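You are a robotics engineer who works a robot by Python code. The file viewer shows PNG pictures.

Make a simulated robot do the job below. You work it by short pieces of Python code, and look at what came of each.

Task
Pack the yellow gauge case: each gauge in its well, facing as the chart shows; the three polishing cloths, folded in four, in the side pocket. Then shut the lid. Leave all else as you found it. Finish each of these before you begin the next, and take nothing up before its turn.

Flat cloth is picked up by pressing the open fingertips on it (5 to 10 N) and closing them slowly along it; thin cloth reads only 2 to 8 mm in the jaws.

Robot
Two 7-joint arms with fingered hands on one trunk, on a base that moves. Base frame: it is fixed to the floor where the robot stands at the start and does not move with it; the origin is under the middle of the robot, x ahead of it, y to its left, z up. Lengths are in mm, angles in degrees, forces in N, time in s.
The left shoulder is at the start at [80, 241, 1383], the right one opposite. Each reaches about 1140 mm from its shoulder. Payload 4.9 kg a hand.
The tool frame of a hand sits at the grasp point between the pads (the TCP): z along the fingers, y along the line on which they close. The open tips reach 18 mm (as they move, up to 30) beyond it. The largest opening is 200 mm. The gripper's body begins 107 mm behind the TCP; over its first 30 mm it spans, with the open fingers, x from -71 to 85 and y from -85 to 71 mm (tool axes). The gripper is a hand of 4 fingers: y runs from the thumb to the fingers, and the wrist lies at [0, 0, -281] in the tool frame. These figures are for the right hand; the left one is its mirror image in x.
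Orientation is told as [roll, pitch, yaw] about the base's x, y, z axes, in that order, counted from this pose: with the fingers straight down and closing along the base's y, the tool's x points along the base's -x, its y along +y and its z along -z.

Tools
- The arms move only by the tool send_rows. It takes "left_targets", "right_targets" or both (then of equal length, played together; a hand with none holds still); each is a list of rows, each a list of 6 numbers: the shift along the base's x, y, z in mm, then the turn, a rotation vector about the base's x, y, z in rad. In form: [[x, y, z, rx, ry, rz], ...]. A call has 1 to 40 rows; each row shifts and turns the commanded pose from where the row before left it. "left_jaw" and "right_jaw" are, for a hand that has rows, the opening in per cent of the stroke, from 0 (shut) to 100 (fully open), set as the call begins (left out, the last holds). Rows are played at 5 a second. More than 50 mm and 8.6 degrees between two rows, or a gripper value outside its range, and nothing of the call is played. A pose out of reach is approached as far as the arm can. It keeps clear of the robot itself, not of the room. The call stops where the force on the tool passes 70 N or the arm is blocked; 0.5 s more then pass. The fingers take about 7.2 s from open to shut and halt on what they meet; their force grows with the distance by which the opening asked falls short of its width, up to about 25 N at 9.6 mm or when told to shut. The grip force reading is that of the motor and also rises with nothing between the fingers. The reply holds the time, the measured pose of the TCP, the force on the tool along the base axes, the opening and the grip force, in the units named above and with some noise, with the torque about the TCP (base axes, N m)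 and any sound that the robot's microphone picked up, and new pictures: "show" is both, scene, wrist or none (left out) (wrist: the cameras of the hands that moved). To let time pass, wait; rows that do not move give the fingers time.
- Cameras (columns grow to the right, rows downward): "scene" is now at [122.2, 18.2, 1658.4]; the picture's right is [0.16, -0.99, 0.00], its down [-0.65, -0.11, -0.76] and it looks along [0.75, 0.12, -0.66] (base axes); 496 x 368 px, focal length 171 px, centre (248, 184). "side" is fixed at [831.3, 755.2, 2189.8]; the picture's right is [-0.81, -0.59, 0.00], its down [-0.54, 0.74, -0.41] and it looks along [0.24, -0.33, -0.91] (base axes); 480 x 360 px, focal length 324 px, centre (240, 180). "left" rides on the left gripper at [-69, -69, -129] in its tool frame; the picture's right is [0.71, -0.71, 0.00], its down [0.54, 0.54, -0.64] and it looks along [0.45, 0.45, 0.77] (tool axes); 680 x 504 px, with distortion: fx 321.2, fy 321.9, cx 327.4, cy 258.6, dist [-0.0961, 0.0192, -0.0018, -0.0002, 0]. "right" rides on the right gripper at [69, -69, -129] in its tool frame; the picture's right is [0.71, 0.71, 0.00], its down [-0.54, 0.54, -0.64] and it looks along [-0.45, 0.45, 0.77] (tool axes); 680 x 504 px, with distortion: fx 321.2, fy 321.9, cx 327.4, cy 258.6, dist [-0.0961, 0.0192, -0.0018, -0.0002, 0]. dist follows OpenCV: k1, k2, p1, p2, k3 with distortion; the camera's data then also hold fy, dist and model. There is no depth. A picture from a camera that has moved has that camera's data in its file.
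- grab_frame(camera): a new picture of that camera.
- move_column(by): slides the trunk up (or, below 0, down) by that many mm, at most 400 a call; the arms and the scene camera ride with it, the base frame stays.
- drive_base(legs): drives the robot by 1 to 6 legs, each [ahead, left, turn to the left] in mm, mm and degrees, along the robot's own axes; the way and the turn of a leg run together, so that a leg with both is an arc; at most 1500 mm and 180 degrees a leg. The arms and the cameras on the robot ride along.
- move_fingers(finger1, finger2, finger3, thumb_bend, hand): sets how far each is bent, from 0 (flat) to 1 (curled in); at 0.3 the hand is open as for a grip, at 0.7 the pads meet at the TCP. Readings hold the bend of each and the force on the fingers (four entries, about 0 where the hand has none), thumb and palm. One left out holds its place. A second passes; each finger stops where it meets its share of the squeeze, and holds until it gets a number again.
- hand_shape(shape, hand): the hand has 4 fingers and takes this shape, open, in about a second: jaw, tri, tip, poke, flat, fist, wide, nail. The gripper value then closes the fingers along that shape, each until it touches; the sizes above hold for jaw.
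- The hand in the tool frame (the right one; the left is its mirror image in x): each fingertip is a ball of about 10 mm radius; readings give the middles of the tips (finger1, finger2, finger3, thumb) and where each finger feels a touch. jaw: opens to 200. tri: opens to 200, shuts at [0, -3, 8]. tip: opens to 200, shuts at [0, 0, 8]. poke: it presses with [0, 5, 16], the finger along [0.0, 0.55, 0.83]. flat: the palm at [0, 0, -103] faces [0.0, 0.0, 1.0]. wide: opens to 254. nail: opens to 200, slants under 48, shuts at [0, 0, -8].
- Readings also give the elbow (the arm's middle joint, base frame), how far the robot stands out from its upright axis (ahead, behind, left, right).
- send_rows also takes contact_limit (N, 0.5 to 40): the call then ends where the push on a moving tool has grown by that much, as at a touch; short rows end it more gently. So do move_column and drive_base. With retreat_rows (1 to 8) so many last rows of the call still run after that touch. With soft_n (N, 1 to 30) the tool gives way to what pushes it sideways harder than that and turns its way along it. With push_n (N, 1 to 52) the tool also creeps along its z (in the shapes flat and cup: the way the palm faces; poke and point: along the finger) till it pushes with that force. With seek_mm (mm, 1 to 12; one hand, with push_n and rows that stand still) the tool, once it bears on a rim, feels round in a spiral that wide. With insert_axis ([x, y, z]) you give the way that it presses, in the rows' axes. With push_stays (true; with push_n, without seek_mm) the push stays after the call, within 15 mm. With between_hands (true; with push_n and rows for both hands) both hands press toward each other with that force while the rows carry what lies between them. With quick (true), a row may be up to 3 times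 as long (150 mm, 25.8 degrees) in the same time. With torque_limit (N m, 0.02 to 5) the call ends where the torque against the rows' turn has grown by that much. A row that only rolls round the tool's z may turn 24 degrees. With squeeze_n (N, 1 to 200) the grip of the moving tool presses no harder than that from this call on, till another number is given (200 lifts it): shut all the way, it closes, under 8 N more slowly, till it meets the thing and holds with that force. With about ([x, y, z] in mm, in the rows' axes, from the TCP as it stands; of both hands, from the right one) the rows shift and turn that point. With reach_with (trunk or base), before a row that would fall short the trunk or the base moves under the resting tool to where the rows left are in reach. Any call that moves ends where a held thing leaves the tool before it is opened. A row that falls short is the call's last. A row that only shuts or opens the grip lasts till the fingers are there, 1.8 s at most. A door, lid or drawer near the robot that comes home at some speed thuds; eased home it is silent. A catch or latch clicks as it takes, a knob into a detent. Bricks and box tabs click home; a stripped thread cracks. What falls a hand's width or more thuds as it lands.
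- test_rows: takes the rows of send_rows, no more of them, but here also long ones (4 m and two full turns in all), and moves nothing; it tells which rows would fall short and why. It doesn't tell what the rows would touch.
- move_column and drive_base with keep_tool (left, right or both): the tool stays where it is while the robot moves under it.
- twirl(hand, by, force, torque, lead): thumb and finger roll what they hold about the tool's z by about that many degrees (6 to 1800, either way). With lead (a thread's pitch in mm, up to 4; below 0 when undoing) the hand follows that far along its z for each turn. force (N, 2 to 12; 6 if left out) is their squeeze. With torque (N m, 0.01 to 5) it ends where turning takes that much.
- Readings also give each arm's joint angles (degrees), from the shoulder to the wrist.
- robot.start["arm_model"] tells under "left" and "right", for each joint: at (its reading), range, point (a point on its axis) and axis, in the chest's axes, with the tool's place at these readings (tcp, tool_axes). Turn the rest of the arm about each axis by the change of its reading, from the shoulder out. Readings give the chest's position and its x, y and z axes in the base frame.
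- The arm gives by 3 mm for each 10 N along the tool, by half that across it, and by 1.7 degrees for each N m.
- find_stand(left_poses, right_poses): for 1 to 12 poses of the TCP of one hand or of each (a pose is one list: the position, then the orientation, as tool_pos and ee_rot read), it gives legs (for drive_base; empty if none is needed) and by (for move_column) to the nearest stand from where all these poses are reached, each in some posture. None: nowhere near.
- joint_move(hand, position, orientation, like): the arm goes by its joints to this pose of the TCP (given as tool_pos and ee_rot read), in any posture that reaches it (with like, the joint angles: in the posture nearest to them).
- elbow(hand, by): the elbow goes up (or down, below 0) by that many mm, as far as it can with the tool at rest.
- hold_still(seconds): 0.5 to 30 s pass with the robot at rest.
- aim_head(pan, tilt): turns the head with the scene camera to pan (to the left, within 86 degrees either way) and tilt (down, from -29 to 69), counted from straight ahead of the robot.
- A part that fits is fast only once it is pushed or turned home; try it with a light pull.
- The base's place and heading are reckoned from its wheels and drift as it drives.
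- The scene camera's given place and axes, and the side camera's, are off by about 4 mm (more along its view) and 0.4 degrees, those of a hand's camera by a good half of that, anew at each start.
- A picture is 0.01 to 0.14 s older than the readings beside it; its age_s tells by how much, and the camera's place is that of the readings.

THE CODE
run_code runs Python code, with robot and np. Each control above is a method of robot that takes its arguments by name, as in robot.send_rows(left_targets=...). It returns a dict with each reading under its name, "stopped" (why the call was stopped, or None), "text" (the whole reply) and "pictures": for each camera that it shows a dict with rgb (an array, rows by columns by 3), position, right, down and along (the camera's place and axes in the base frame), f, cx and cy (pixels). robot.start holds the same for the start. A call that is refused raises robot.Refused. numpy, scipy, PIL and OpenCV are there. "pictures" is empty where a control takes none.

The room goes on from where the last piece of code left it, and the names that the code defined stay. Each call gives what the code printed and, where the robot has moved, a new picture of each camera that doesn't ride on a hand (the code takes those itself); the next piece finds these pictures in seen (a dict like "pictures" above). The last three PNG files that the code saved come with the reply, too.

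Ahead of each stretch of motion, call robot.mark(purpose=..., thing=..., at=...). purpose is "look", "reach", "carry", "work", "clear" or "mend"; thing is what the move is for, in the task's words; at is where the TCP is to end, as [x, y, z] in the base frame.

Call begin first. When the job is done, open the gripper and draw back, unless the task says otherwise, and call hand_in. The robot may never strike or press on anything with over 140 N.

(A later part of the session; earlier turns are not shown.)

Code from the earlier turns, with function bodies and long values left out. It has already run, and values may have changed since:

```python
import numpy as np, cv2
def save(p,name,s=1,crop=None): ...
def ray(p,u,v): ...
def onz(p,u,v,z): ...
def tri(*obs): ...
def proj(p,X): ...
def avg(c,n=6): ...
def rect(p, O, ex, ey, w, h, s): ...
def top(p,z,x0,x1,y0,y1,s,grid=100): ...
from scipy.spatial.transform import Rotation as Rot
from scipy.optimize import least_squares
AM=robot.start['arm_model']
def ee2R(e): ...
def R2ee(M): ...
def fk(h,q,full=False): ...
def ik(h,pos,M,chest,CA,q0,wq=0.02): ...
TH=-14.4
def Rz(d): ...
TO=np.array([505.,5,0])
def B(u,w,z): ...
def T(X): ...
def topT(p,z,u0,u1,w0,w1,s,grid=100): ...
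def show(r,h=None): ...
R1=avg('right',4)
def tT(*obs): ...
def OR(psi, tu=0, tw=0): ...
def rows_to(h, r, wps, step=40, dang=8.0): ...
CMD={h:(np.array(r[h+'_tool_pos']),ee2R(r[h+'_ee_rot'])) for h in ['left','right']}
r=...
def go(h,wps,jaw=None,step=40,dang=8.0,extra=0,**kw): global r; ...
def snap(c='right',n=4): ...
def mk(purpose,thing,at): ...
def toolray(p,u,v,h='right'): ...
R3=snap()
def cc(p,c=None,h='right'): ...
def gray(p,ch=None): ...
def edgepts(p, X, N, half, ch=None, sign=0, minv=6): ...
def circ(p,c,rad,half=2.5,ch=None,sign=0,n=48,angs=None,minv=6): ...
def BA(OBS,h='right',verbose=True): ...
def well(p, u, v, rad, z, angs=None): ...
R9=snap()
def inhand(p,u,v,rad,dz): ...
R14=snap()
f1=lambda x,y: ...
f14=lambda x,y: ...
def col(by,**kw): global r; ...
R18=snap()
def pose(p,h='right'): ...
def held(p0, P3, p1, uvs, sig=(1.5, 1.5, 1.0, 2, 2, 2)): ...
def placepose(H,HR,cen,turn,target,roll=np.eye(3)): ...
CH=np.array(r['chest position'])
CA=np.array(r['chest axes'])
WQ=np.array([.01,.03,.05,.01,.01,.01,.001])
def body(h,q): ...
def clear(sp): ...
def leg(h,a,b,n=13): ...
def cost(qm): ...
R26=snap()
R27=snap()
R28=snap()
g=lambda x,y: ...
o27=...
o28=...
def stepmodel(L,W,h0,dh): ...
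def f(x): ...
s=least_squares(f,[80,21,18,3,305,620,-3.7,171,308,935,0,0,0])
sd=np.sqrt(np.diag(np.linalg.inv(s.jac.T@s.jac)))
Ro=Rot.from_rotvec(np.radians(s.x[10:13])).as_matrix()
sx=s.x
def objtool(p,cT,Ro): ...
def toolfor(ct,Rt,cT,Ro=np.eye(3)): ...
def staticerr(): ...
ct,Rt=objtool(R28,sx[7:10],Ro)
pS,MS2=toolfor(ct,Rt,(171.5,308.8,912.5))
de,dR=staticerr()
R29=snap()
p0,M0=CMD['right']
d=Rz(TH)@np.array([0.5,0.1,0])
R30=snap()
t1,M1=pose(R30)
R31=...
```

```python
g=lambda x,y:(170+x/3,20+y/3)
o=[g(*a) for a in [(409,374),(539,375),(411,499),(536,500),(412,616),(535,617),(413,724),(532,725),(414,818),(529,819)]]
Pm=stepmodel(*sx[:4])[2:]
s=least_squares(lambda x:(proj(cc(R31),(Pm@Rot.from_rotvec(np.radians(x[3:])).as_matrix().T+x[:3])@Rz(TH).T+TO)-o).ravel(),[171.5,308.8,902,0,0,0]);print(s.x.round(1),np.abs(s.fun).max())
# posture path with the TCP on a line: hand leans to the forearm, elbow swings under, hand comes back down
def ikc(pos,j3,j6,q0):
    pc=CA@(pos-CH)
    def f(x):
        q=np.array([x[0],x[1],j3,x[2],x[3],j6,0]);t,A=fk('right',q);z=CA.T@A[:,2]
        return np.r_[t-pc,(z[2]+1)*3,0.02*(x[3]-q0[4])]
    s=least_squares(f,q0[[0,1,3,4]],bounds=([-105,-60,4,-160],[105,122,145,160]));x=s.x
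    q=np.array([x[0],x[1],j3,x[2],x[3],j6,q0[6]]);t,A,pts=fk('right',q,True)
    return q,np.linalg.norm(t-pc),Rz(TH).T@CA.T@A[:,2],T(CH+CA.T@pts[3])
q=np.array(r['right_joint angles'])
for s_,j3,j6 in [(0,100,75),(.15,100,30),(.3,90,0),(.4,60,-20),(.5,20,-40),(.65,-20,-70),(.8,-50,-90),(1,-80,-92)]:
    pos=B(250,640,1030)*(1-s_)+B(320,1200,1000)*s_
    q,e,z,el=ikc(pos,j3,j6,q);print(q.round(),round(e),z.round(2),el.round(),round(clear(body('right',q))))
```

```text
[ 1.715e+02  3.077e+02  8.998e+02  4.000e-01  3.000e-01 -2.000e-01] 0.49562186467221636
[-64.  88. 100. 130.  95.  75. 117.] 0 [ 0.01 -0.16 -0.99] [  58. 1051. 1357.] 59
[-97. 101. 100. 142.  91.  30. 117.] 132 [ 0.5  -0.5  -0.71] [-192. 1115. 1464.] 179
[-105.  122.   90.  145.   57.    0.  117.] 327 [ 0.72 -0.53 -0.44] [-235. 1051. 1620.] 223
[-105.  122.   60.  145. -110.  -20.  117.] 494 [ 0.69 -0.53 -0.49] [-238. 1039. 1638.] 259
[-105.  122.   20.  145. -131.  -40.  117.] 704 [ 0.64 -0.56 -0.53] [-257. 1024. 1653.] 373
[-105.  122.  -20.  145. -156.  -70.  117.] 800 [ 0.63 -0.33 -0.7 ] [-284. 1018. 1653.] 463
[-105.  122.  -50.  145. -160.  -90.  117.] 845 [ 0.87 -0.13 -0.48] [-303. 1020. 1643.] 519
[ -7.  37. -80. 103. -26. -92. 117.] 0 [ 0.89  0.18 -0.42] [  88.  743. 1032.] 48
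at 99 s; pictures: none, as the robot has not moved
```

```python
def fkv(h,Q):
    m=AM[h];N=len(Q);Rm=np.tile(np.eye(3),(N,1,1));t=np.zeros((N,3));el=None
    for i in range(7):
        a=np.array(m['axis'][i]);a=a/np.linalg.norm(a);p=np.array(m['point'][i])
        if i==3:el=Rm@p+t
        Ri=Rot.from_rotvec(a[None]*np.radians(Q[:,i]-m['at'][i])[:,None]).as_matrix()
        t=np.einsum('nij,nj->ni',Rm,p-Ri@p)+t;Rm=Rm@Ri
    W=lambda X:(CH+X@CA-TO)@Rz(TH)
    return W(Rm@np.array(m['tcp'])+t),(Rm@np.array(m['tool_axes'])[2])@CA@Rz(TH),W(el)
def clearv(X,Z,E):
    Wr=X-281*Z;m=np.full(len(X),1e9)
    for p,rad in [(X,55),(X-55*Z,95),(X-120*Z,120),(X-200*Z,55),(Wr,60),(E,70),((E+Wr)/2,65)]:
        d=[692-p[:,0]]
        for lo,hi in [([-15,-20,700],[700,1500,870]),([30,0,850],[290,485,935]),([290,0,850],[385,485,1165]),([-450,740,0],[-110,1100,1750])]:
            d.append(np.linalg.norm(np.maximum(0,np.maximum(np.array(lo)-p,p-np.array(hi))),axis=1))
        m=np.minimum(m,np.min(d,0)-rad)
    return m
def legv(A_,B_,n=11):
    N=len(A_);s=np.linspace(0,1,n);Q=(A_[:,None]+(B_-A_)[:,None]*s[None,:,None]).reshape(-1,7)
    X,Z,E=fkv('right',Q);c=clearv(X,Z,E).reshape(N,n).min(1);X=X.reshape(N,n,3)
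    d=X[:,-1]-X[:,0];t=np.clip(np.einsum('nkj,nj->nk',X-X[:,:1],d)/(d*d).sum(1)[:,None],0,1)
    dev=np.linalg.norm(X-X[:,:1]-t[...,None]*d[:,None],axis=2).max(1)
    sink=np.minimum(X[:,0,2],X[:,-1,2])-X[:,:,2].min(1)
    return dev,sink,c,np.linalg.norm(np.diff(X,axis=1),axis=2).sum(1)
rg=np.array(AM['right']['range'])
qn=np.array(r['right_joint angles'])
qS,e=ik('right',B(160,400,1040),OR(-135,10,-10),CH,CA,qn,WQ);print(qS.round(),e,clearv(*fkv('right',qS[None])))
qE,e=ik('right',B(325,1210,1000),OR(5),CH,CA,np.array([-10,67,-84,70,70,-89,-15.]),WQ);print(qE.round(),e)
def cem(K,seed):
    rng=np.random.default_rng(seed)
    mu=np.array([qS+(qE-qS)*(k+1)/(K+1) for k in range(K)]);mu[:,1]-=35;sg=np.tile([30,30,30,20,30,30,0.],(K,1));best=None
    for it in range(40):
        V=np.clip(mu+sg*rng.standard_normal((500,K,7)),rg[:,0]+8,rg[:,1]-8)
        Pq=np.concatenate([np.tile(qS,(500,1,1)),V,np.tile(qE,(500,1,1))],1);c=0
        for k in range(K+1):
            dev,sink,cl,ln=legv(Pq[:,k],Pq[:,k+1]);c=c+ln+2*np.abs(Pq[:,k+1]-Pq[:,k]).sum(1)+10*(np.maximum(0,dev-170)+np.maximum(0,sink-30)+np.maximum(0,40-cl))
        i=np.argsort(c)[:40];mu=V[i].mean(0);sg=0.3*sg+0.8*V[i].std(0)
        if best is None or c[i[0]]<best[0]:best=(c[i[0]],Pq[i[0]])
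    return best
RES={}
for K in [1,2]:
    b=min([cem(K,s_) for s_ in range(2)],key=lambda b:b[0]);RES[K]=b[1];print(K,round(b[0]));print(b[1].round());print([np.round(x) for x in legv(b[1][:-1],b[1][1:],21)]);print([x.round(2) for x in fkv('right',b[1])])
```

```text
[-28.  92. 103. 139. 112.  76. 109.] 0.002188414707972905 [30.75241587]
[-13.  75. -82.  72.  73. -93. -13.] 0.0008325829849211356
1 6823
[[-28.  92. 103. 139. 112.  76. 109.]
 [ 30.   8.  51. 119. 138. -53.  48.]
 [-13.  75. -82.  72.  73. -93. -13.]]
[array([202., 379.]), array([0., 0.]), array([31.,  9.]), array([ 928., 1548.])]
[array([[ 159.98,  399.92, 1039.95],
       [  32.71,  209.7 , 1388.49],
       [ 324.95, 1209.99, 1000.01]]), array([[ 0.17, -0.17, -0.97],
       [ 0.46, -0.1 ,  0.88],
       [ 0.  , -0.  , -1.  ]]), array([[ 234.2 ,  837.75, 1386.28],
       [-124.26,  600.35,  943.41],
       [ 231.22,  805.83, 1273.11]])]
2 3526
[[-28.  92. 103. 139. 112.  76. 109.]
 [-41.  25.  45. 127.  96.  54.  68.]
 [ 15.  25.  -8. 105.  96. -55.  28.]
 [-13.  75. -82.  72.  73. -93. -13.]]
[array([169., 170., 161.]), array([0., 0., 0.]), array([31., 42., 52.]), array([544., 559., 745.])]
[array([[ 159.98,  399.92, 1039.95],
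       [ 367.26,  426.02, 1340.74],
       [ 520.91,  790.47, 1339.56],
       [ 324.95, 1209.99, 1000.01]]), array([[ 0.17, -0.17, -0.97],
       [ 0.37, -0.92,  0.17],
       [ 0.51,  0.76,  0.39],
       [ 0.  , -0.  , -1.  ]]), array([[ 234.2 ,  837.75, 1386.28],
       [   2.37,  791.38,  991.16],
       [  36.48,  616.7 ,  995.25],
       [ 231.22,  805.83, 1273.11]])]
at 99 s; pictures: none, as the robot has not moved
```

```python
X0=np.array([165,380,1020.]);XE=np.array([330,1225,970.])
def cem2(K,seed):
    rng=np.random.default_rng(seed)
    mu=np.array([[-25,90,103,135,100,55,100]]+[[0,25,10,110,95,0,60]]*K+[[-5,50,-50,80,70,-80,10]],float)
    sg=np.tile([25,20,25,15,25,25,0.],(K+2,1));sg[0,2]=4;best=None;N=700
    for it in range(60):
        Pq=np.clip(mu+sg*rng.standard_normal((N,K+2,7)),rg[:,0]+8,rg[:,1]-8);Pq[:,0,2]=np.clip(Pq[:,0,2],97,110);Pq[:,-1,2]=np.minimum(Pq[:,-1,2],-45);Pq[:,-1,5]=np.minimum(Pq[:,-1,5],-30);Pq[:,0,5]=np.maximum(Pq[:,0,5],15);c=0
        for k in range(K+1):
            dev,sink,cl,ln=legv(Pq[:,k],Pq[:,k+1]);c=c+ln+2*np.abs(Pq[:,k+1]-Pq[:,k]).sum(1)+10*(np.maximum(0,dev-175)+np.maximum(0,sink-30)+np.maximum(0,45-cl))
        X,Z,E=fkv('right',Pq[:,0]);c=c+np.linalg.norm(X-X0,axis=1)+2*np.abs(Pq[:,0]-qS).sum(1)
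        X,Z,E=fkv('right',Pq[:,-1]);c=c+np.linalg.norm(X-XE,axis=1)+2*np.abs(Pq[:,-1]-qE).sum(1)
        i=np.argsort(c)[:50];mu=Pq[i].mean(0);sg=0.4*sg+0.68*Pq[i].std(0)
        if best is None or c[i[0]]<best[0]:best=(c[i[0]],Pq[i[0]])
    return best
for K in [0,1]:
    b=min([cem2(K,s_) for s_ in range(2)],key=lambda b:b[0]);RES['f',K]=b[1];print(K,round(b[0]));print(b[1].round());print([np.round(x) for x in legv(b[1][:-1],b[1][1:],21)]);print([x.round(2).tolist() for x in fkv('right',b[1])])
```

```text
0 3705
[[-75.   0.  97. 134. 112.  15. 100.]
 [ 66.   0. -45. 129.  98. -43.  10.]]
[array([38.]), array([0.]), array([11.]), array([288.])]
[[[323.42, 385.72, 1362.74], [377.76, 650.59, 1316.02]], [[0.61, -0.52, 0.6], [0.72, 0.43, 0.54]], [[-145.51, 658.53, 935.28], [-145.09, 658.62, 935.31]]]
1 3255
[[-59.  41.  97. 138.  95.  15. 100.]
 [-42.  29.  80. 129.  94. -81.  60.]
 [  8.  30. -45.  98.  73. -81.  10.]]
[array([118., 176.]), array([0., 0.]), array([45., 46.]), array([484., 743.])]
[[[188.06, 291.63, 1316.38], [339.68, 650.97, 1396.22], [297.37, 1153.3, 1036.05]], [[0.14, -0.94, 0.31], [0.54, 0.58, 0.62], [-0.2, 0.85, -0.49]], [[5.28, 897.04, 1041.94], [14.11, 789.68, 996.44], [66.39, 664.05, 1009.63]]]
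at 99 s; pictures: none, as the robot has not moved
```

```python
def go2(wl,wr,jl=None,jr=None,extra=0,**kw):
    global r
    a=rows_to('left',None,wl);b=rows_to('right',None,wr);n=max(len(a),len(b))+extra
    a=a+[[0.]*6]*(n-len(a));b=b+[[0.]*6]*(n-len(b));assert n<=40,n
    k=dict(left_targets=a,right_targets=b)
    if jl is not None:k['left_jaw']=float(jl)
    if jr is not None:k['right_jaw']=float(jr)
    r=robot.send_rows(**k,**kw);show(r)
    for h,w in [('left',wl),('right',wr)]:
        if r['stopped'] or 'push_n' in kw:CMD[h]=(np.array(r[h+'_tool_pos']),ee2R(r[h+'_ee_rot']))
        else:CMD[h]=(w[-1][0],w[-1][1])
    ex=[l for l in r['text'].split('\n') if not any(l.startswith(k) for k in ['t:','left_','right_','trunk','robot x','stands','chest','head pan']) and 'joints allow' not in l]
    if ex:print('  ',ex)
    return r
def jm(h,q):
    global r
    x,A=fk(h,q);p=CH+CA.T@x;M=CA.T@A;U,_,Vt=np.linalg.svd(M);M=U@Vt
    r=robot.joint_move(hand=h,position=[float(v) for v in p],orientation=[float(v) for v in R2ee(M)],like=[float(v) for v in q]);show(r,h);CMD[h]=(p,M)
p0,M0=CMD['right']
mk('reach','dial gauge',B(332,1230,877))
go2([(B(400,1540,1290),OR(-1),35)],[(p0+[0,0,25],M0,12),(B(160,400,1040),OR(-135,10,-10),35)],jr=34)
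qn=np.array(r['right_joint angles']);Q=RES[2].copy();Q[0]=qn
print([np.round(x) for x in legv(Q[:-1],Q[1:],21)])
```

```text
t 101.3 stopped None
left T [ 398.2 1538.8 1291.8] rot [-0.1, 0.1, -15.4] F [0.7, -0.1, -0.8] open 199.8 grip 0.0 q [74.5, 102.9, -80.8, 80.9, 101.4, -100.8, 98.5]
right T [ 161.5  400.1 1039.5] rot [14.2, -0.5, -149.3] F [-0.3, -0.3, -1.6] open 66.9 grip 0.1 q [-27.2, 90.7, 102.4, 139.3, 112.6, 76.3, 108.5]
[array([168., 170., 161.]), array([0., 0., 0.]), array([31., 42., 52.]), array([544., 559., 745.])]
at 101 s; pictures: scene, side
```

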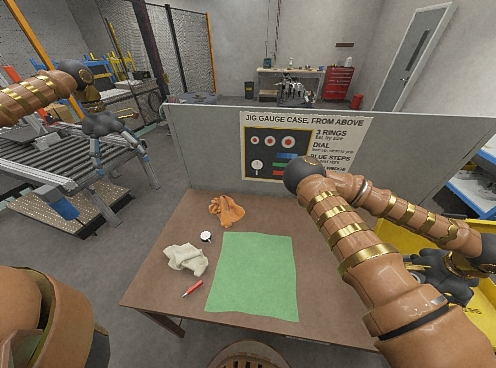

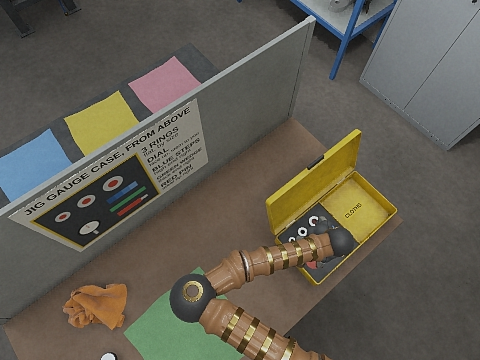

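```python
for q in Q[1:]:
    jm('right',q)
    qn=np.array(r['right_joint angles'])
    if r['stopped'] or np.abs(qn-q)[:6].max()>25:print('off plan');break
R32=snap();save(R32,'a.png',2)
```

```text
t 105.5 stopped None
right T [ 367.3  425.6 1340.3] rot [-101.9, -37.3, 14.8] F [1.4, 0.5, -3.7] open 66.9 grip 0.0 q [-61.5, 87.2, 101.3, 128.2, 97.6, -16.5, 39.9]
off plan
at 106 s; pictures: scene, side, a.png
```

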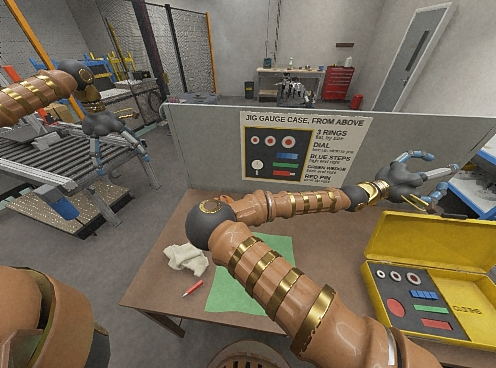

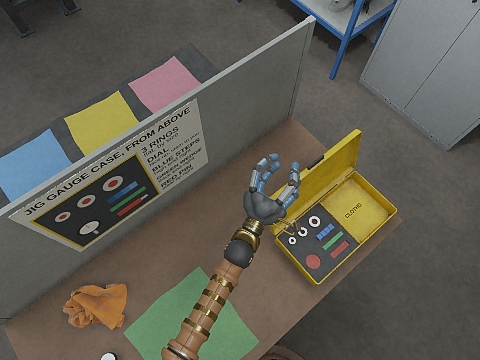

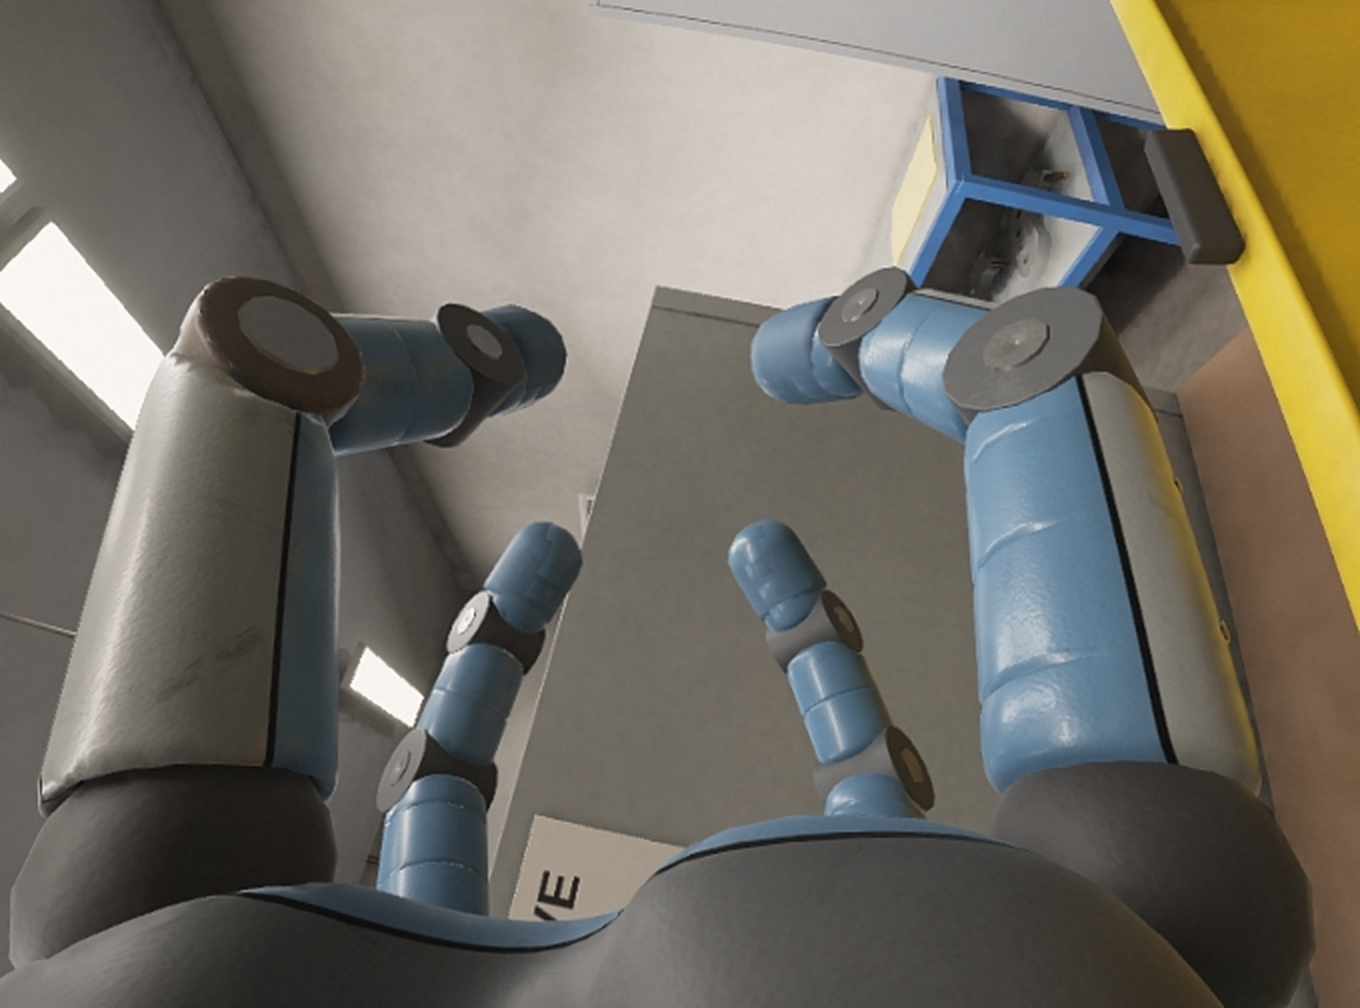

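```python
qS=np.array(r['right_joint angles'])
print([np.round(x) for x in legv(qS[None],qE[None],21)],[np.round(x) for x in legv(qS[None],Q[2][None],21)])
def cem3(K,seed):
    rng=np.random.default_rng(seed)
    mu=np.array([[-20,50,40,120,95,-30,30]]*K+[[5,50,-50,90,80,-70,10]],float)
    sg=np.tile([25,20,25,15,25,25,0.],(K+1,1));best=None;N=700
    for it in range(60):
        V=np.clip(mu+sg*rng.standard_normal((N,K+1,7)),rg[:,0]+8,rg[:,1]-8);V[:,-1,2]=np.minimum(V[:,-1,2],-50);V[:,-1,5]=np.minimum(V[:,-1,5],-25);c=0
        Pq=np.concatenate([np.tile(qS,(N,1,1)),V],1)
        for k in range(K+1):
            dev,sink,cl,ln=legv(Pq[:,k],Pq[:,k+1]);c=c+ln+2*np.abs(Pq[:,k+1]-Pq[:,k]).sum(1)+10*(np.maximum(0,dev-175)+np.maximum(0,sink-30)+np.maximum(0,45-cl))
        X,Z,E=fkv('right',Pq[:,-1]);c=c+np.linalg.norm(X-XE,axis=1)+2*np.abs(Pq[:,-1]-qE).sum(1)
        i=np.argsort(c)[:50];mu=V[i].mean(0);sg=0.4*sg+0.68*V[i].std(0)
        if best is None or c[i[0]]<best[0]:best=(c[i[0]],Pq[i[0]])
    return best
for K in [0,1]:
    b=min([cem3(K,s_) for s_ in range(2)],key=lambda b:b[0]);RES['g',K]=b[1];print(K,round(b[0]));print(b[1].round());print([np.round(x) for x in legv(b[1][:-1],b[1][1:],21)]);print([x.round(2).tolist() for x in fkv('right',b[1])])
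for nm,w in [('dial',[(B(420,900,1250),OR(-60,45,20)),(B(325,1210,1000),OR(5))]),('pin',[(B(420,900,1250),OR(-60,45,20)),(B(80,1200,960),OR(5))])]:
    print(nm,robot.test_rows(right_targets=rows_to('right',None,w,step=60,dang=12))['text'])
```

```text
[array([850.]), array([0.]), array([42.]), array([2303.])] [array([398.]), array([0.]), array([42.]), array([1031.])]
0 5383
[[-62.  87. 101. 128.  98. -16.  40.]
 [  5.  23. -50. 139. 156. -31.  10.]]
[array([378.]), array([0.]), array([42.]), array([1150.])]
[[[362.24, 419.44, 1340.32], [8.5, 1000.38, 1564.45]], [[0.37, -0.92, 0.16], [-0.36, 0.34, 0.87]], [[71.35, 1041.97, 1353.35], [19.41, 683.93, 982.12]]]
1 2456
[[-62.  87. 101. 128.  98. -16.  40.]
 [-48.  30.  71. 108.  98. -65.  30.]
 [  9.  29. -50.  93.  73. -65.  10.]]
[array([149., 175.]), array([0., 0.]), array([42., 45.]), array([495., 712.])]
[[[362.24, 419.44, 1340.32], [481.13, 744.54, 1338.15], [328.38, 1195.2, 999.15]], [[0.37, -0.92, 0.16], [0.53, 0.49, 0.69], [-0.08, 0.92, -0.4]], [[71.35, 1041.97, 1353.35], [5.04, 817.76, 1001.41], [55.67, 666.22, 1002.61]]]
dial right hand would fall short: row 3, 4, 5, 6, 7, 8, 9, 10, 11, 12, 13, 14, 15, 16, 17, 18 (row 3: the arm would meet the robot's body; short by 33.0 mm and 9.0 degrees; another posture of the arm reaches the last pose; with reach_with the robot looks for a place from which the rows are in reach)
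right fingertips at the last pose, as now bent (base frame): [[1078.0, 1103.0, 993.0], [1129.0, 1139.0, 992.0], [1165.0, 1089.0, 993.0], [1114.0, 1052.0, 993.0]]
pin right hand would fall short: row 3, 4, 5, 6, 7, 8, 9, 10, 11, 12, 13, 14, 15, 16, 17, 18, 19, 20 (row 3: the arm would meet the robot's body; short by 33.0 mm and 9.0 degrees; another posture of the arm reaches the last pose; with reach_with the robot looks for a place from which the rows are in reach)
right fingertips at the last pose, as now bent (base frame): [[838.0, 1154.0, 953.0], [889.0, 1190.0, 952.0], [925.0, 1140.0, 953.0], [874.0, 1104.0, 953.0]]
at 106 s; pictures: scene, side
```

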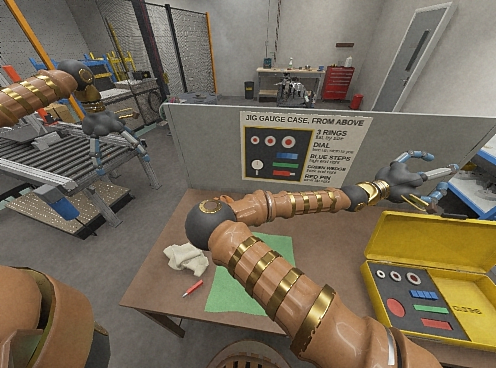

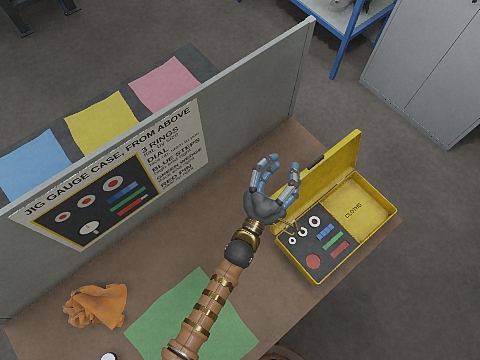

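```python
def aimz(M,dT):
    z=M[:,2];d=Rz(TH)@np.array(dT,float);d/=np.linalg.norm(d);a=np.cross(z,d)
    return Rot.from_rotvec(a/np.linalg.norm(a)*np.arctan2(np.linalg.norm(a),z@d)).as_matrix()@M
p0,M0=CMD['right']
Ma=aimz(M0,(0.9,-0.4,0.15));pa=B(280,685,1292)+281*Ma[:,2]
Mb=aimz(Ma,(0.88,0.25,-0.4));pb=B(295,700,1290)+281*Mb[:,2]
q=qS.copy()
for p_,M_ in [(pa,Ma),(pb,Mb)]:
    q,e=ik('right',p_,M_,CH,CA,q,WQ);print(T(p_).round(),q.round(),e)
t=robot.test_rows(right_targets=rows_to('right',None,[(pa,Ma),(pb,Mb)]));print(t['text'])
if t['text'].startswith('every'):
    go('right',[(pa,Ma),(pb,Mb)])
    if r['right_joint angles'][5]<-40:
        r=robot.elbow(hand='right',by=-400);show(r,'right');print(T(r['right_elbow']),r['text'][-300:])
```

```text
[ 534.  572. 1334.] [-61.  88. 102. 125.  30. -45.  99.] 0.0026006960353101346
[ 543.  770. 1177.] [-62.  88. 102. 122. -14. -76. 123.] 0.0013669887490060512
every row is in reach
right fingertips at the last pose, as now bent (base frame): [[1221.0, 581.0, 1150.0], [1216.0, 642.0, 1141.0], [1240.0, 652.0, 1198.0], [1245.0, 591.0, 1207.0]]
t 109.4 stopped None
right T [ 543.9  771.4 1177.6] rot [-61.3, -32.9, 75.1] F [-0.4, -2.3, -5.0] open 66.9 grip 0.1 q [-54.4, 107.8, 115.8, 123.0, -18.5, -70.9, 100.3]
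  err [1.2 1.  0.2] 0.25 elbow [ 104. 1000. 1504.] tips [[44.2, 0.1, 8.1], [0.6, 43.9, 8.5], [-44.0, -0.5, 8.1], [-0.5, -43.5, 8.0]] bend [0.56, 0.56, 0.56, 0.57] ff [0.0, 0.0, 0.0, 0.0, 0.0, 0.0]
   ["right joints allow a turn about the tool's z of: [40.0, -360.0]"]
t 112.6 stopped None
right T [ 543.9  770.5 1176.9] rot [-61.2, -32.8, 74.8] F [0.7, -3.3, -3.7] open 66.9 grip 0.0 q [-60.6, 50.3, 76.6, 122.9, -2.0, -82.9, 163.4]
[  28.84842467  957.24801822 1105.        ] 5.0, 1105.0]
trunk travel left (down, up): [-402.0, 438.0]
robot x, y, heading: [483.3, 959.1, -15.4]
stands out: [850.0, 300.0, 750.0, 350.0]
chest position: [488.6, 961.2, 1383.8]
chest axes: [[0.9641, -0.2657, -0.0041], [0.2657, 0.9641, -0.0026], [0.0046, 0.0014, 1.0]]
head pan, tilt: [9.4, 40.6]
at 113 s; pictures: scene, side
```

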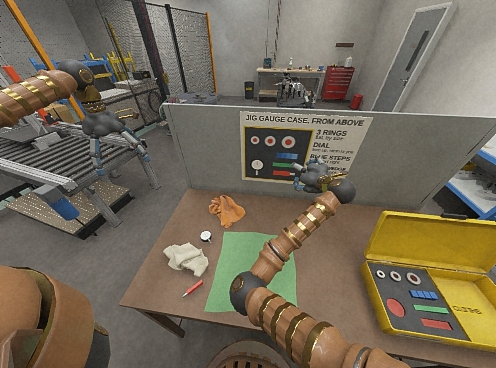

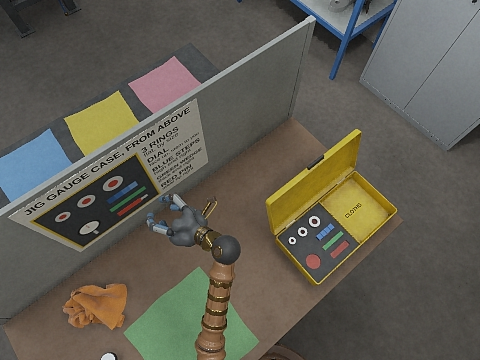

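```python
qS=np.array(r['right_joint angles'])
for tg,tu,tw in [((325,1210,1000),0,0),((400,1200,1050),20,20),((450,1200,1100),35,30),((450,1150,1150),45,35),((350,1200,1100),20,40)]:
  for j3 in [-82,-60,-40]:
    q0=np.array([-10,67,j3,70,60,-89,0.]);q,e=ik('right',B(*tg),OR(5,tu,tw),CH,CA,q0,np.array([.001,.001,.1,.001,.001,.001,.001]))
    print(tg,tu,tw,q.round(),round(e,1),[float(np.round(x)[0]) for x in legv(qS[None],q[None],21)])
```

```text
(325, 1210, 1000) 0 0 [-13.  75. -82.  72.  73. -93. -13.] 0.0 [510.0, 0.0, 68.0, 1350.0]
(325, 1210, 1000) 0 0 [ -18.   62.  -60.   72.   53. -106.  -19.] 0.0 [383.0, 0.0, 68.0, 1056.0]
(325, 1210, 1000) 0 0 [ -25.   55.  -43.   72.   37. -113.  -27.] 0.0 [298.0, 0.0, 68.0, 884.0]
(400, 1200, 1050) 20 20 [  1.  72. -82.  92.  53. -77.  -7.] 0.0 [515.0, 0.0, 65.0, 1295.0]
(400, 1200, 1050) 20 20 [ -5.  55. -60.  92.  37. -91. -21.] 0.0 [359.0, 0.0, 65.0, 951.0]
(400, 1200, 1050) 20 20 [-16.  45. -40.  92.  24. -98. -33.] 0.0 [257.0, 0.0, 67.0, 757.0]
(450, 1200, 1100) 35 30 [  6.  70. -82.  98.  37. -69.  -4.] 0.0 [494.0, 0.0, 62.0, 1236.0]
(450, 1200, 1100) 35 30 [ -1.  52. -60.  98.  25. -80. -22.] 0.0 [338.0, 0.0, 59.0, 895.0]
(450, 1200, 1100) 35 30 [-12.  42. -40.  98.  16. -84. -36.] 0.0 [241.0, 0.0, 60.0, 713.0]
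(450, 1150, 1150) 45 35 [ 15.  67. -82. 110.  25. -69.  -2.] 0.0 [473.0, 0.0, 64.0, 1161.0]
(450, 1150, 1150) 45 35 [  6.  46. -60. 110.  17. -77. -25.] 0.0 [315.0, 0.0, 63.0, 815.0]
(450, 1150, 1150) 45 35 [ -7.  36. -40. 110.  10. -81. -39.] 0.0 [224.0, 0.0, 64.0, 647.0]
(350, 1200, 1100) 20 40 [ 12.  67. -82. 108.  49. -64.  -2.] 0.0 [511.0, 0.0, 67.0, 1277.0]
(350, 1200, 1100) 20 40 [  4.  47. -60. 108.  39. -80. -19.] 0.0 [344.0, 0.0, 68.0, 923.0]
(350, 1200, 1100) 20 40 [ -9.  37. -40. 108.  31. -89. -31.] 0.0 [247.0, 0.0, 68.0, 748.0]
at 113 s; pictures: none, as the robot has not moved
```

```python
def jac(h,q):
    m=AM[h];Rm=np.eye(3);t=np.zeros(3);ax=[];ps=[]
    for i in range(7):
        a=np.array(m['axis'][i]);a=a/np.linalg.norm(a);p=np.array(m['point'][i]);ax.append(Rm@a);ps.append(Rm@p+t)
        Ri=Rot.from_rotvec(a*np.radians(q[i]-m['at'][i])).as_matrix();t=Rm@(p-Ri@p)+t;Rm=Rm@Ri
    X=Rm@np.array(m['tcp'])+t
    return X,Rm@np.array(m['tool_axes']).T,np.array([np.r_[np.cross(a,X-p)/300,a] for a,p in zip(ax,ps)]).T
def simrows(h,q,rows,k=0,qref=None,trace=False):
    q=np.array(q,float);X,A,_=jac(h,q);out=[]
    for row in rows:
        for sub in range(2):
            X=X+CA@np.array(row[:3])/2;A=Rot.from_rotvec(CA@np.array(row[3:])/2).as_matrix()@A
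            for it in range(3):
                x,a,J=jac(h,q);e=np.r_[(X-x)/300,Rot.from_matrix(A@a.T).as_rotvec()];Jp=J.T@np.linalg.inv(J@J.T+1e-5*np.eye(6))
                dq=np.degrees(Jp@e)
                if it==0 and k:dq+=(np.eye(7)-Jp@J)@(k*(qref-q))
                q=q+dq
        out.append(q.copy())
    return np.array(out) if trace else q
sv=CMD['right'];CMD['right']=(p0,M0);rows=rows_to('right',None,[(pa,Ma),(pb,Mb)]);CMD['right']=sv
qa=[-61.5, 87.2, 101.3, 128.2, 97.6, -16.5, 39.9]
print('real',[-54.4, 107.8, 115.8, 123.0, -18.5, -70.9, 100.3])
for k in [0,0.02,0.1]:print(k,simrows('right',qa,rows,k,np.array(AM['right']['at'])).round(1))
CMD['right']=(B(395,760,1233.9),OR(-1));rows=rows_to('right',None,[(B(385,745,1000),OR(45))]);CMD['right']=sv
print('real',[-58.9, 84.5, 98.5, 107.4, 98.1, 83.8, -5.4])
for k in [0,0.02,0.1]:print(k,simrows('right',AM['right']['at'],rows,k,np.array(AM['right']['at'])).round(1))
for tu,tw,psi in [(0,0,5),(15,15,5),(20,25,5),(0,0,95),(20,25,95)]:
    rows=rows_to('right',None,[(B(400,1150,1030),OR(psi,tu+15,tw+10)),(B(332,1228,950),OR(psi,tu,tw))])
    tr=simrows('right',qS,rows,trace=True);print(len(rows),tr[len(tr)//2].round(),tr[-1].round(),tr[:,5].min().round(),tr[:,6].max().round())
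```

```text
real [-54.4, 107.8, 115.8, 123.0, -18.5, -70.9, 100.3]
0 [-54.6 107.2 115.3 123.  -18.8 -70.8 101. ]
0.02 [-54.4 107.6 115.7 123.  -18.9 -70.7 100.6]
0.1 [-50.7 114.  121.6 123.  -19.7 -68.1  92.7]
real [-58.9, 84.5, 98.5, 107.4, 98.1, 83.8, -5.4]
0 [-58.7  84.5  98.3 106.5  97.8  83.8  -4.7]
0.02 [-58.8  84.3  98.1 106.5  98.   84.   -4.7]
0.1 [-58.9  83.7  97.6 106.5  98.4  84.7  -4.6]
15 [-86.  74.  85. 104. -60. -73. 231.] [-80.  78.  92.  66. -79. -83. 278.] -83.0 278.0
15 [-89.  73.  92. 114. -38. -69. 218.] [-91.  81. 102.  89. -65. -63. 259.] -81.0 259.0
15 [-88.  72.  96. 117. -26. -72. 212.] [-93.  83. 108.  97. -49. -59. 245.] -82.0 245.0
15 [-77.  53.  65. 107. -36. -95. 175.] [ -76.   61.   62.   66.  -52. -100.  195.] -100.0 195.0
15 [-87.  46.  79. 118. -10. -81. 171.] [-94.  50.  76.  97. -29. -82. 183.] -83.0 183.0
at 113 s; pictures: none, as the robot has not moved
```

```python
p0,M0=CMD['right']
def rollpath(p0,M0,pts,dirs,rolls,nper):
    w=[];M=M0;p=p0;z0=Rz(TH).T@M0[:,2]
    for P_,d,ro,n in zip(pts,dirs,rolls,nper):
        d=np.array(d,float)/np.linalg.norm(d)
        for i in range(1,n+1):
            zi=z0+(d-z0)*i/n;M=aimz(M,zi+1e-9)@Rz(ro/n);w.append((p+(P_-p)*i/n,M,60))
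        p=P_;z0=d
    return w
def psi_of(M):
    x=Rz(TH).T@M[:,1];return np.degrees(np.arctan2(x[1],x[0]))-90
for r1,r2 in [(-90,-60),(-120,-60),(-150,-40),(-180,-60),(-200,-70)]:
  for dmid,pmid in [((0.7,0.55,-0.45),(480,1080,1100)),((0.6,0.7,-0.4),(430,1150,1080))]:
    w=rollpath(p0,M0,[B(*pmid),B(332,1228,960)],[dmid,(0,0,-1)],[r1,r2],[int(abs(r1)/7.5)+2,12])
    rows=rows_to('right',None,w,dang=8.6);tr=simrows('right',qS,rows,trace=True)
    print(r1,r2,len(rows),round(psi_of(w[-1][1])),tr[len(tr)-13].round(),tr[-1].round(),tr[:,5].min().round(),tr[:,0].min().round(),clearv(*fkv('right',tr)).min().round())
```

```text
-90 -60 26 -128 [-68.  28.  48. 113.   5. -73. 109.] [ -61.   50.   24.   66.  -20. -112.   74.] -112.0 -68.0 -23.0
-90 -60 26 -121 [-74.  25.  51. 111.  14. -69. 107.] [ -60.   49.   23.   66.  -19. -113.   67.] -113.0 -74.0 -51.0
-120 -60 30 -98 [-61.  25.  39. 113.   6. -72.  84.] [ -57.   49.   17.   67.  -14. -113.   47.] -113.0 -65.0 -13.0
-120 -60 30 -91 [-67.  22.  42. 111.  15. -68.  81.] [ -57.   48.   16.   67.  -14. -113.   40.] -113.0 -69.0 -40.0
-150 -40 34 -88 [-55.  23.  32. 113.   7. -72.  57.] [ -56.   48.   15.   67.  -12. -113.   38.] -113.0 -63.0 -5.0
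-150 -40 34 -81 [-61.  20.  34. 111.  16. -67.  54.] [ -56.   48.   15.   67.  -12. -113.   31.] -113.0 -65.0 -32.0
-180 -60 38 -38 [-50.  22.  25. 113.   7. -72.  30.] [ -51.   48.    5.   67.   -4. -114.   -7.] -114.0 -61.0 1.0
-180 -60 38 -31 [-56.  19.  27. 111.  16. -67.  27.] [ -51.   48.    5.   67.   -4. -114.  -15.] -114.0 -63.0 -25.0
-200 -70 40 -8 [-46.  21.  20. 113.   8. -71.  11.] [ -48.   47.   -1.   67.    0. -114.  -35.] -114.0 -61.0 4.0
-200 -70 40 -1 [-52.  19.  23. 111.  17. -66.   8.] [ -48.   47.   -0.   67.   -0. -114.  -42.] -114.0 -62.0 -22.0
at 113 s; pictures: none, as the robot has not moved
```

```python
qE2,e=ik('right',B(325,1215,975),OR(5),CH,CA,np.array([-10,67,-65,70,60,-95,-15.]),np.array([.001,.001,.1,.001,.001,.001,.001]));print(qE2.round())
out=[]
for r1 in [-120,-170,-220]:
  for dmid in [(0.88,0.25,-0.4),(0.8,0.5,-0.2),(0.9,0.4,0.0),(0.6,0.5,-0.6)]:
    for pmid in [(560,800,1180),(550,900,1200),(520,950,1100),(480,950,1030),(560,850,1300)]:
        w=rollpath(p0,M0,[B(*pmid)],[dmid],[r1],[int(abs(r1)/7.8)+1])
        rows=rows_to('right',None,w,dang=8.6);tr=simrows('right',qS,rows,trace=True)
        l=[float(x[0]) for x in legv(tr[-1][None],qE2[None],15)]
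        out.append((l[0],r1,dmid,pmid,tr[-1].round(),np.round(l),clearv(*fkv('right',tr)).min().round()))
for o in sorted(out,key=lambda o:o[0])[:10]:print(o[1:])
```

```text
[ -17.   63.  -65.   70.   56. -101.  -19.]
code54:4: RuntimeWarning: invalid value encountered in divide
  return Rot.from_rotvec(a/np.linalg.norm(a)*np.arctan2(np.linalg.norm(a),z@d)).as_matrix()@M
numpy/linalg/_linalg.py:2431: RuntimeWarning: invalid value encountered in det
  r = _umath_linalg.det(a, signature=signature)
Traceback (most recent call last):
  File "code58", line 8, in <module>
    rows=rows_to('right',None,w,dang=8.6);tr=simrows('right',qS,rows,trace=True)
  File "code10", line 12, in rows_to
    rv=Rot.from_matrix(M1@M.T).as_rotvec()
       ~~~~~~~~~~~~~~~^^^^^^^^
numpy.linalg.LinAlgError: SVD did not converge
at 113 s; pictures: none, as the robot has not moved
```

```python
def aimz(M,dT):
    z=M[:,2];d=Rz(TH)@np.array(dT,float);d/=np.linalg.norm(d);a=np.cross(z,d);n=np.linalg.norm(a)
    return M if n<1e-7 else Rot.from_rotvec(a/n*np.arctan2(n,z@d)).as_matrix()@M
out=[]
for r1 in [-120,-170,-220]:
  for dmid in [(0.88,0.25,-0.4),(0.8,0.5,-0.2),(0.9,0.4,0.0),(0.6,0.5,-0.6)]:
    for pmid in [(560,800,1180),(550,900,1200),(520,950,1100),(480,950,1030),(560,850,1300)]:
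        w=rollpath(p0,M0,[B(*pmid)],[dmid],[r1],[int(abs(r1)/7.8)+1])
        rows=rows_to('right',None,w,dang=8.6);tr=simrows('right',qS,rows,trace=True)
        l=[float(x[0]) for x in legv(tr[-1][None],qE2[None],15)]
        out.append((l[0],r1,dmid,pmid,tr[-1].round(),np.round(l),clearv(*fkv('right',tr)).min().round()))
for o in sorted(out,key=lambda o:o[0])[:14]:print(o[1:])
```

```text
(-220, (0.6, 0.5, -0.6), (560, 850, 1300), array([  -8.,   48.,    6.,  107.,   26., -109.,  -10.]), array([121.,   0.,  50., 617.]), np.float64(71.0))
(-220, (0.6, 0.5, -0.6), (480, 950, 1030), array([-35.,  17.,  23., 114.,  17., -83., -16.]), array([123.,   0.,   6., 546.]), np.float64(6.0))
(-220, (0.6, 0.5, -0.6), (550, 900, 1200), array([ -16.,   37.,    9.,  109.,   21., -100.,  -13.]), array([130.,   0.,  50., 555.]), np.float64(68.0))
(-220, (0.6, 0.5, -0.6), (560, 800, 1180), array([  -9.,   36.,   13.,  109.,   27., -102.,  -20.]), array([132.,   0.,  50., 618.]), np.float64(70.0))
(-220, (0.6, 0.5, -0.6), (520, 950, 1100), array([-27.,  27.,  15., 111.,  17., -90., -14.]), array([136.,   0.,  50., 522.]), np.float64(53.0))
(-170, (0.6, 0.5, -0.6), (560, 850, 1300), array([ -17.,   50.,   17.,  107.,   19., -111.,   34.]), array([150.,   0.,  50., 652.]), np.float64(73.0))
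(-170, (0.6, 0.5, -0.6), (480, 950, 1030), array([-43.,  19.,  33., 114.,  15., -84.,  31.]), array([151.,   0.,   2., 597.]), np.float64(2.0))
(-220, (0.88, 0.25, -0.4), (560, 850, 1300), array([-17.,  37.,   5., 120.,   2., -91.,  -8.]), array([156.,   0.,  50., 668.]), np.float64(67.0))
(-170, (0.6, 0.5, -0.6), (560, 800, 1180), array([ -17.,   38.,   24.,  108.,   22., -104.,   25.]), array([160.,   0.,  50., 658.]), np.float64(71.0))
(-170, (0.6, 0.5, -0.6), (550, 900, 1200), array([ -25.,   39.,   20.,  109.,   16., -102.,   32.]), array([161.,   0.,  50., 600.]), np.float64(69.0))
(-220, (0.88, 0.25, -0.4), (520, 950, 1100), array([-42.,  17.,  19., 117.,  -9., -66.,  -2.]), array([163.,   0.,  -8., 622.]), np.float64(-8.0))
(-170, (0.6, 0.5, -0.6), (520, 950, 1100), array([-35.,  28.,  26., 111.,  14., -91.,  32.]), array([166.,   0.,  50., 575.]), np.float64(53.0))
(-220, (0.88, 0.25, -0.4), (560, 800, 1180), array([-21.,  24.,  16., 120.,   7., -78., -16.]), array([166.,   0.,  50., 698.]), np.float64(51.0))
(-220, (0.88, 0.25, -0.4), (480, 950, 1030), array([-53.,   8.,  29., 118., -11., -58.,   2.]), array([166.,   0., -69., 656.]), np.float64(-69.0))
at 113 s; pictures: none, as the robot has not moved
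```

```python
w=rollpath(p0,M0,[B(520,950,1130)],[(0.6,0.5,-0.6)],[-200],[26])
rows=rows_to('right',None,w,dang=8.6);print(len(rows));t=robot.test_rows(right_targets=rows);print(t['text'])
if t['text'].startswith('every'):
    go('right',w,dang=8.6)
    qn=np.array(r['right_joint angles']);l=legv(qn[None],qE2[None],15);print(l)
    if l[0][0]<190:
        jm('right',qE2)
        R33=snap();save(R33,'a.png',2)
```

```text
26
every row is in reach
right fingertips at the last pose, as now bent (base frame): [[1247.0, 839.0, 1142.0], [1283.0, 790.0, 1156.0], [1257.0, 758.0, 1109.0], [1222.0, 807.0, 1095.0]]
t 118.2 stopped None
right T [ 521.3  950.3 1130.3] rot [48.8, 22.2, -83.1] F [-1.0, -4.2, -2.7] open 66.9 grip 0.0 q [-28.4, 29.6, 17.0, 112.1, 15.8, -93.2, 5.5]
  err [1.3 0.3 0.3] 0.22 elbow [  49.  783. 1014.] tips [[44.2, 0.1, 8.1], [0.6, 43.9, 8.5], [-44.0, -0.5, 8.1], [-0.5, -43.5, 8.0]] bend [0.56, 0.56, 0.56, 0.57] ff [0.0, 0.1, 0.0, 0.0, 0.0, 0.0]
   ["right joints allow a turn about the tool's z of: [260.0, -330.0]"]
(array([147.70938105]), array([0.]), array([50.00707488]), array([538.37322147]))
t 122.2 stopped None
right T [ 325.6 1214.7  974.6] rot [0.0, -0.1, -9.3] F [1.9, 0.6, 0.6] open 66.9 grip 0.1 q [-16.2, 62.9, -65.6, 72.1, 55.7, -101.8, -17.6]
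at 122 s; pictures: scene, side, a.png
```

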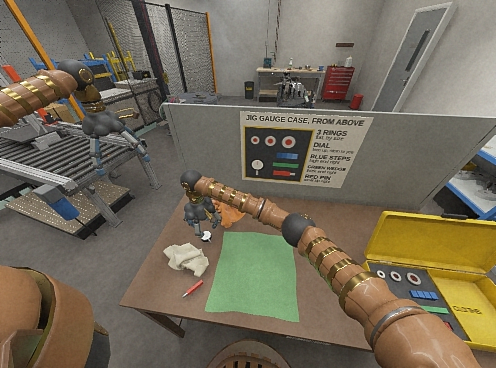

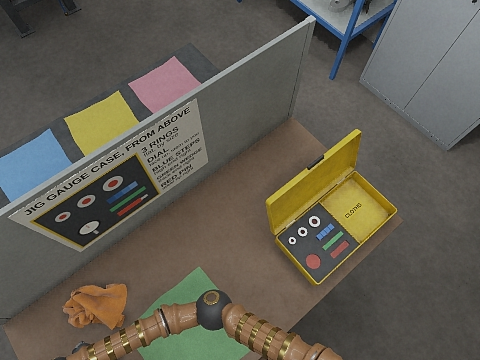

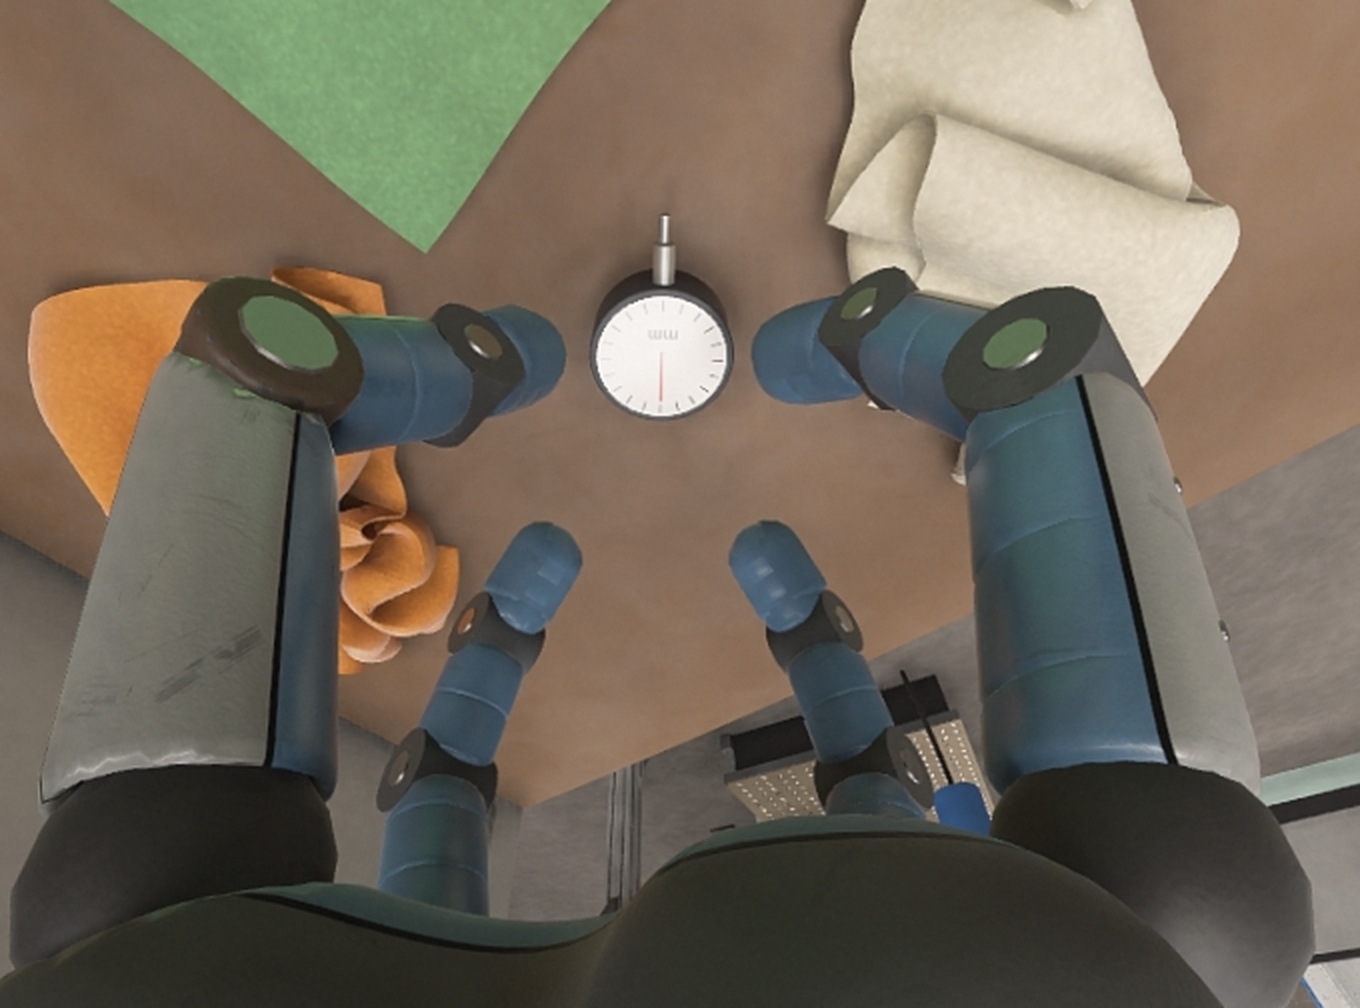

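```python
q=cc(R33);C_,rad,uv,e,n=circ(q,onz(q,661/2,355/2,876),24.5,2.5,sign=-1);print(T(C_),rad,uv,e)
q1=cc(R1);C2_,rad2,uv2,e,n=circ(q1,onz(q1,1037/2,489/2,876),24.5,4,sign=-1,angs=np.arange(-30,150,6)+TH);print(T(C2_),rad2,uv2,e)
print(tT((q,*uv),(q1,*uv2)))
print('stem tip',tT((q,665.5/2,214/2),(cc(R18),1296/2,652/2),(cc(R14),891/2,620/2),(q1,1052/2,443/2)))
print('gFL',T(onz(q,427/2,253/2,853)))
for z in [874,876,878,880]:
    C_,rad,uv,e,n=circ(q,onz(q,661/2,355/2,z),27.3,1.5,sign=1,angs=np.arange(-30,130,6)+TH);print(z,T(C_).round(1),round(2*rad,1))
```

```text
[ 332.52612765 1227.75836349  876.        ] 25.021861513150686 [330.93545887 179.97640109] 0.06025406529301236
[ 333.97112208 1227.83955827  876.        ] 24.917016847330654 [519.58049339 244.85306994] 0.18480446040121024
(array([ 333.5, 1228.5,  875. ]), [0.6, 0.6])
stem tip (array([ 299.7, 1189.3,  868.4]), [1.2, 0.7, 0.8, 1.4])
gFL [ 379.89820152 1143.22059722  853.        ]
874 [ 331.5 1227.8  874. ] 58.5
876 [ 332. 1227.  876.] 56.0
878 [ 331.5 1226.4  878. ] 55.5
880 [ 331.  1225.8  880. ] 54.9
at 122 s; pictures: none, as the robot has not moved
```

```python
go('right',[(B(331.8,1227.6,915),OR(4.7),22),(B(332.4,1228,877.5),OR(4.7),10)])
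R34=snap()
go('right',[CMD['right']],jaw=0,squeeze_n=12,extra=2)
mk('carry','dial gauge',B(118.9,423.6,929))
w=[(B(331,1224,910),OR(4.7),15),(B(310,1150,975),OR(0),38),(B(200,750,1010),OR(-25),46),(B(125,480,985),OR(-44),42),(B(118.9,423.6,965),OR(-45),22)]
rows=rows_to('right',None,w);print(simrows('right',r['right_joint angles'],rows).round());t=robot.test_rows(right_targets=rows);print(t['text'])
save(R34,'b.png',1.5)
```

```text
t 124.1 stopped None
right T [ 332.5 1228.1  877. ] rot [-0.1, 0.2, -9.7] F [0.5, -0.7, 0.0] open 66.9 grip 0.1 q [-20.0, 58.9, -66.6, 61.2, 51.8, -92.7, -22.0]
  err [ 0.1  0.1 -0.5] 0.22 elbow [ 174.  840. 1167.] tips [[44.2, 0.1, 8.1], [0.6, 43.9, 8.5], [-44.0, -0.5, 8.1], [-0.5, -43.5, 8.0]] bend [0.56, 0.56, 0.56, 0.57] ff [0.1, 0.0, 0.0, 0.0, 0.0, 0.1]
   ["right joints allow a turn about the tool's z of: [210.0, -150.0]"]
t 126.5 stopped None
right T [ 332.5 1228.   877.7] rot [-0.1, 0.2, -9.7] F [0.4, 0.2, -0.5] open 50.4 grip 12.3 q [-19.9, 58.9, -66.6, 61.4, 51.8, -92.8, -21.9]
  err [ 0.1 -0.   0.2] 0.22 elbow [ 174.  839. 1167.] tips [[33.5, 0.0, 7.8], [0.1, 34.0, 8.1], [-35.3, 0.2, 7.8], [-0.7, -34.5, 7.6]] bend [0.6, 0.6, 0.6, 0.59] ff [10.0, 11.3, 11.0, 0.0, 11.1, 0.0]
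   ["right joints allow a turn about the tool's z of: [210.0, -150.0]"]
[ 109.   39.  -86.  134.   50. -125.  -36.]
every row is in reach
right fingertips at the last pose, as now bent (base frame): [[708.0, 415.0, 957.0], [755.0, 403.0, 957.0], [744.0, 356.0, 957.0], [696.0, 368.0, 957.0]]
at 126 s; pictures: scene, side, b.png
```

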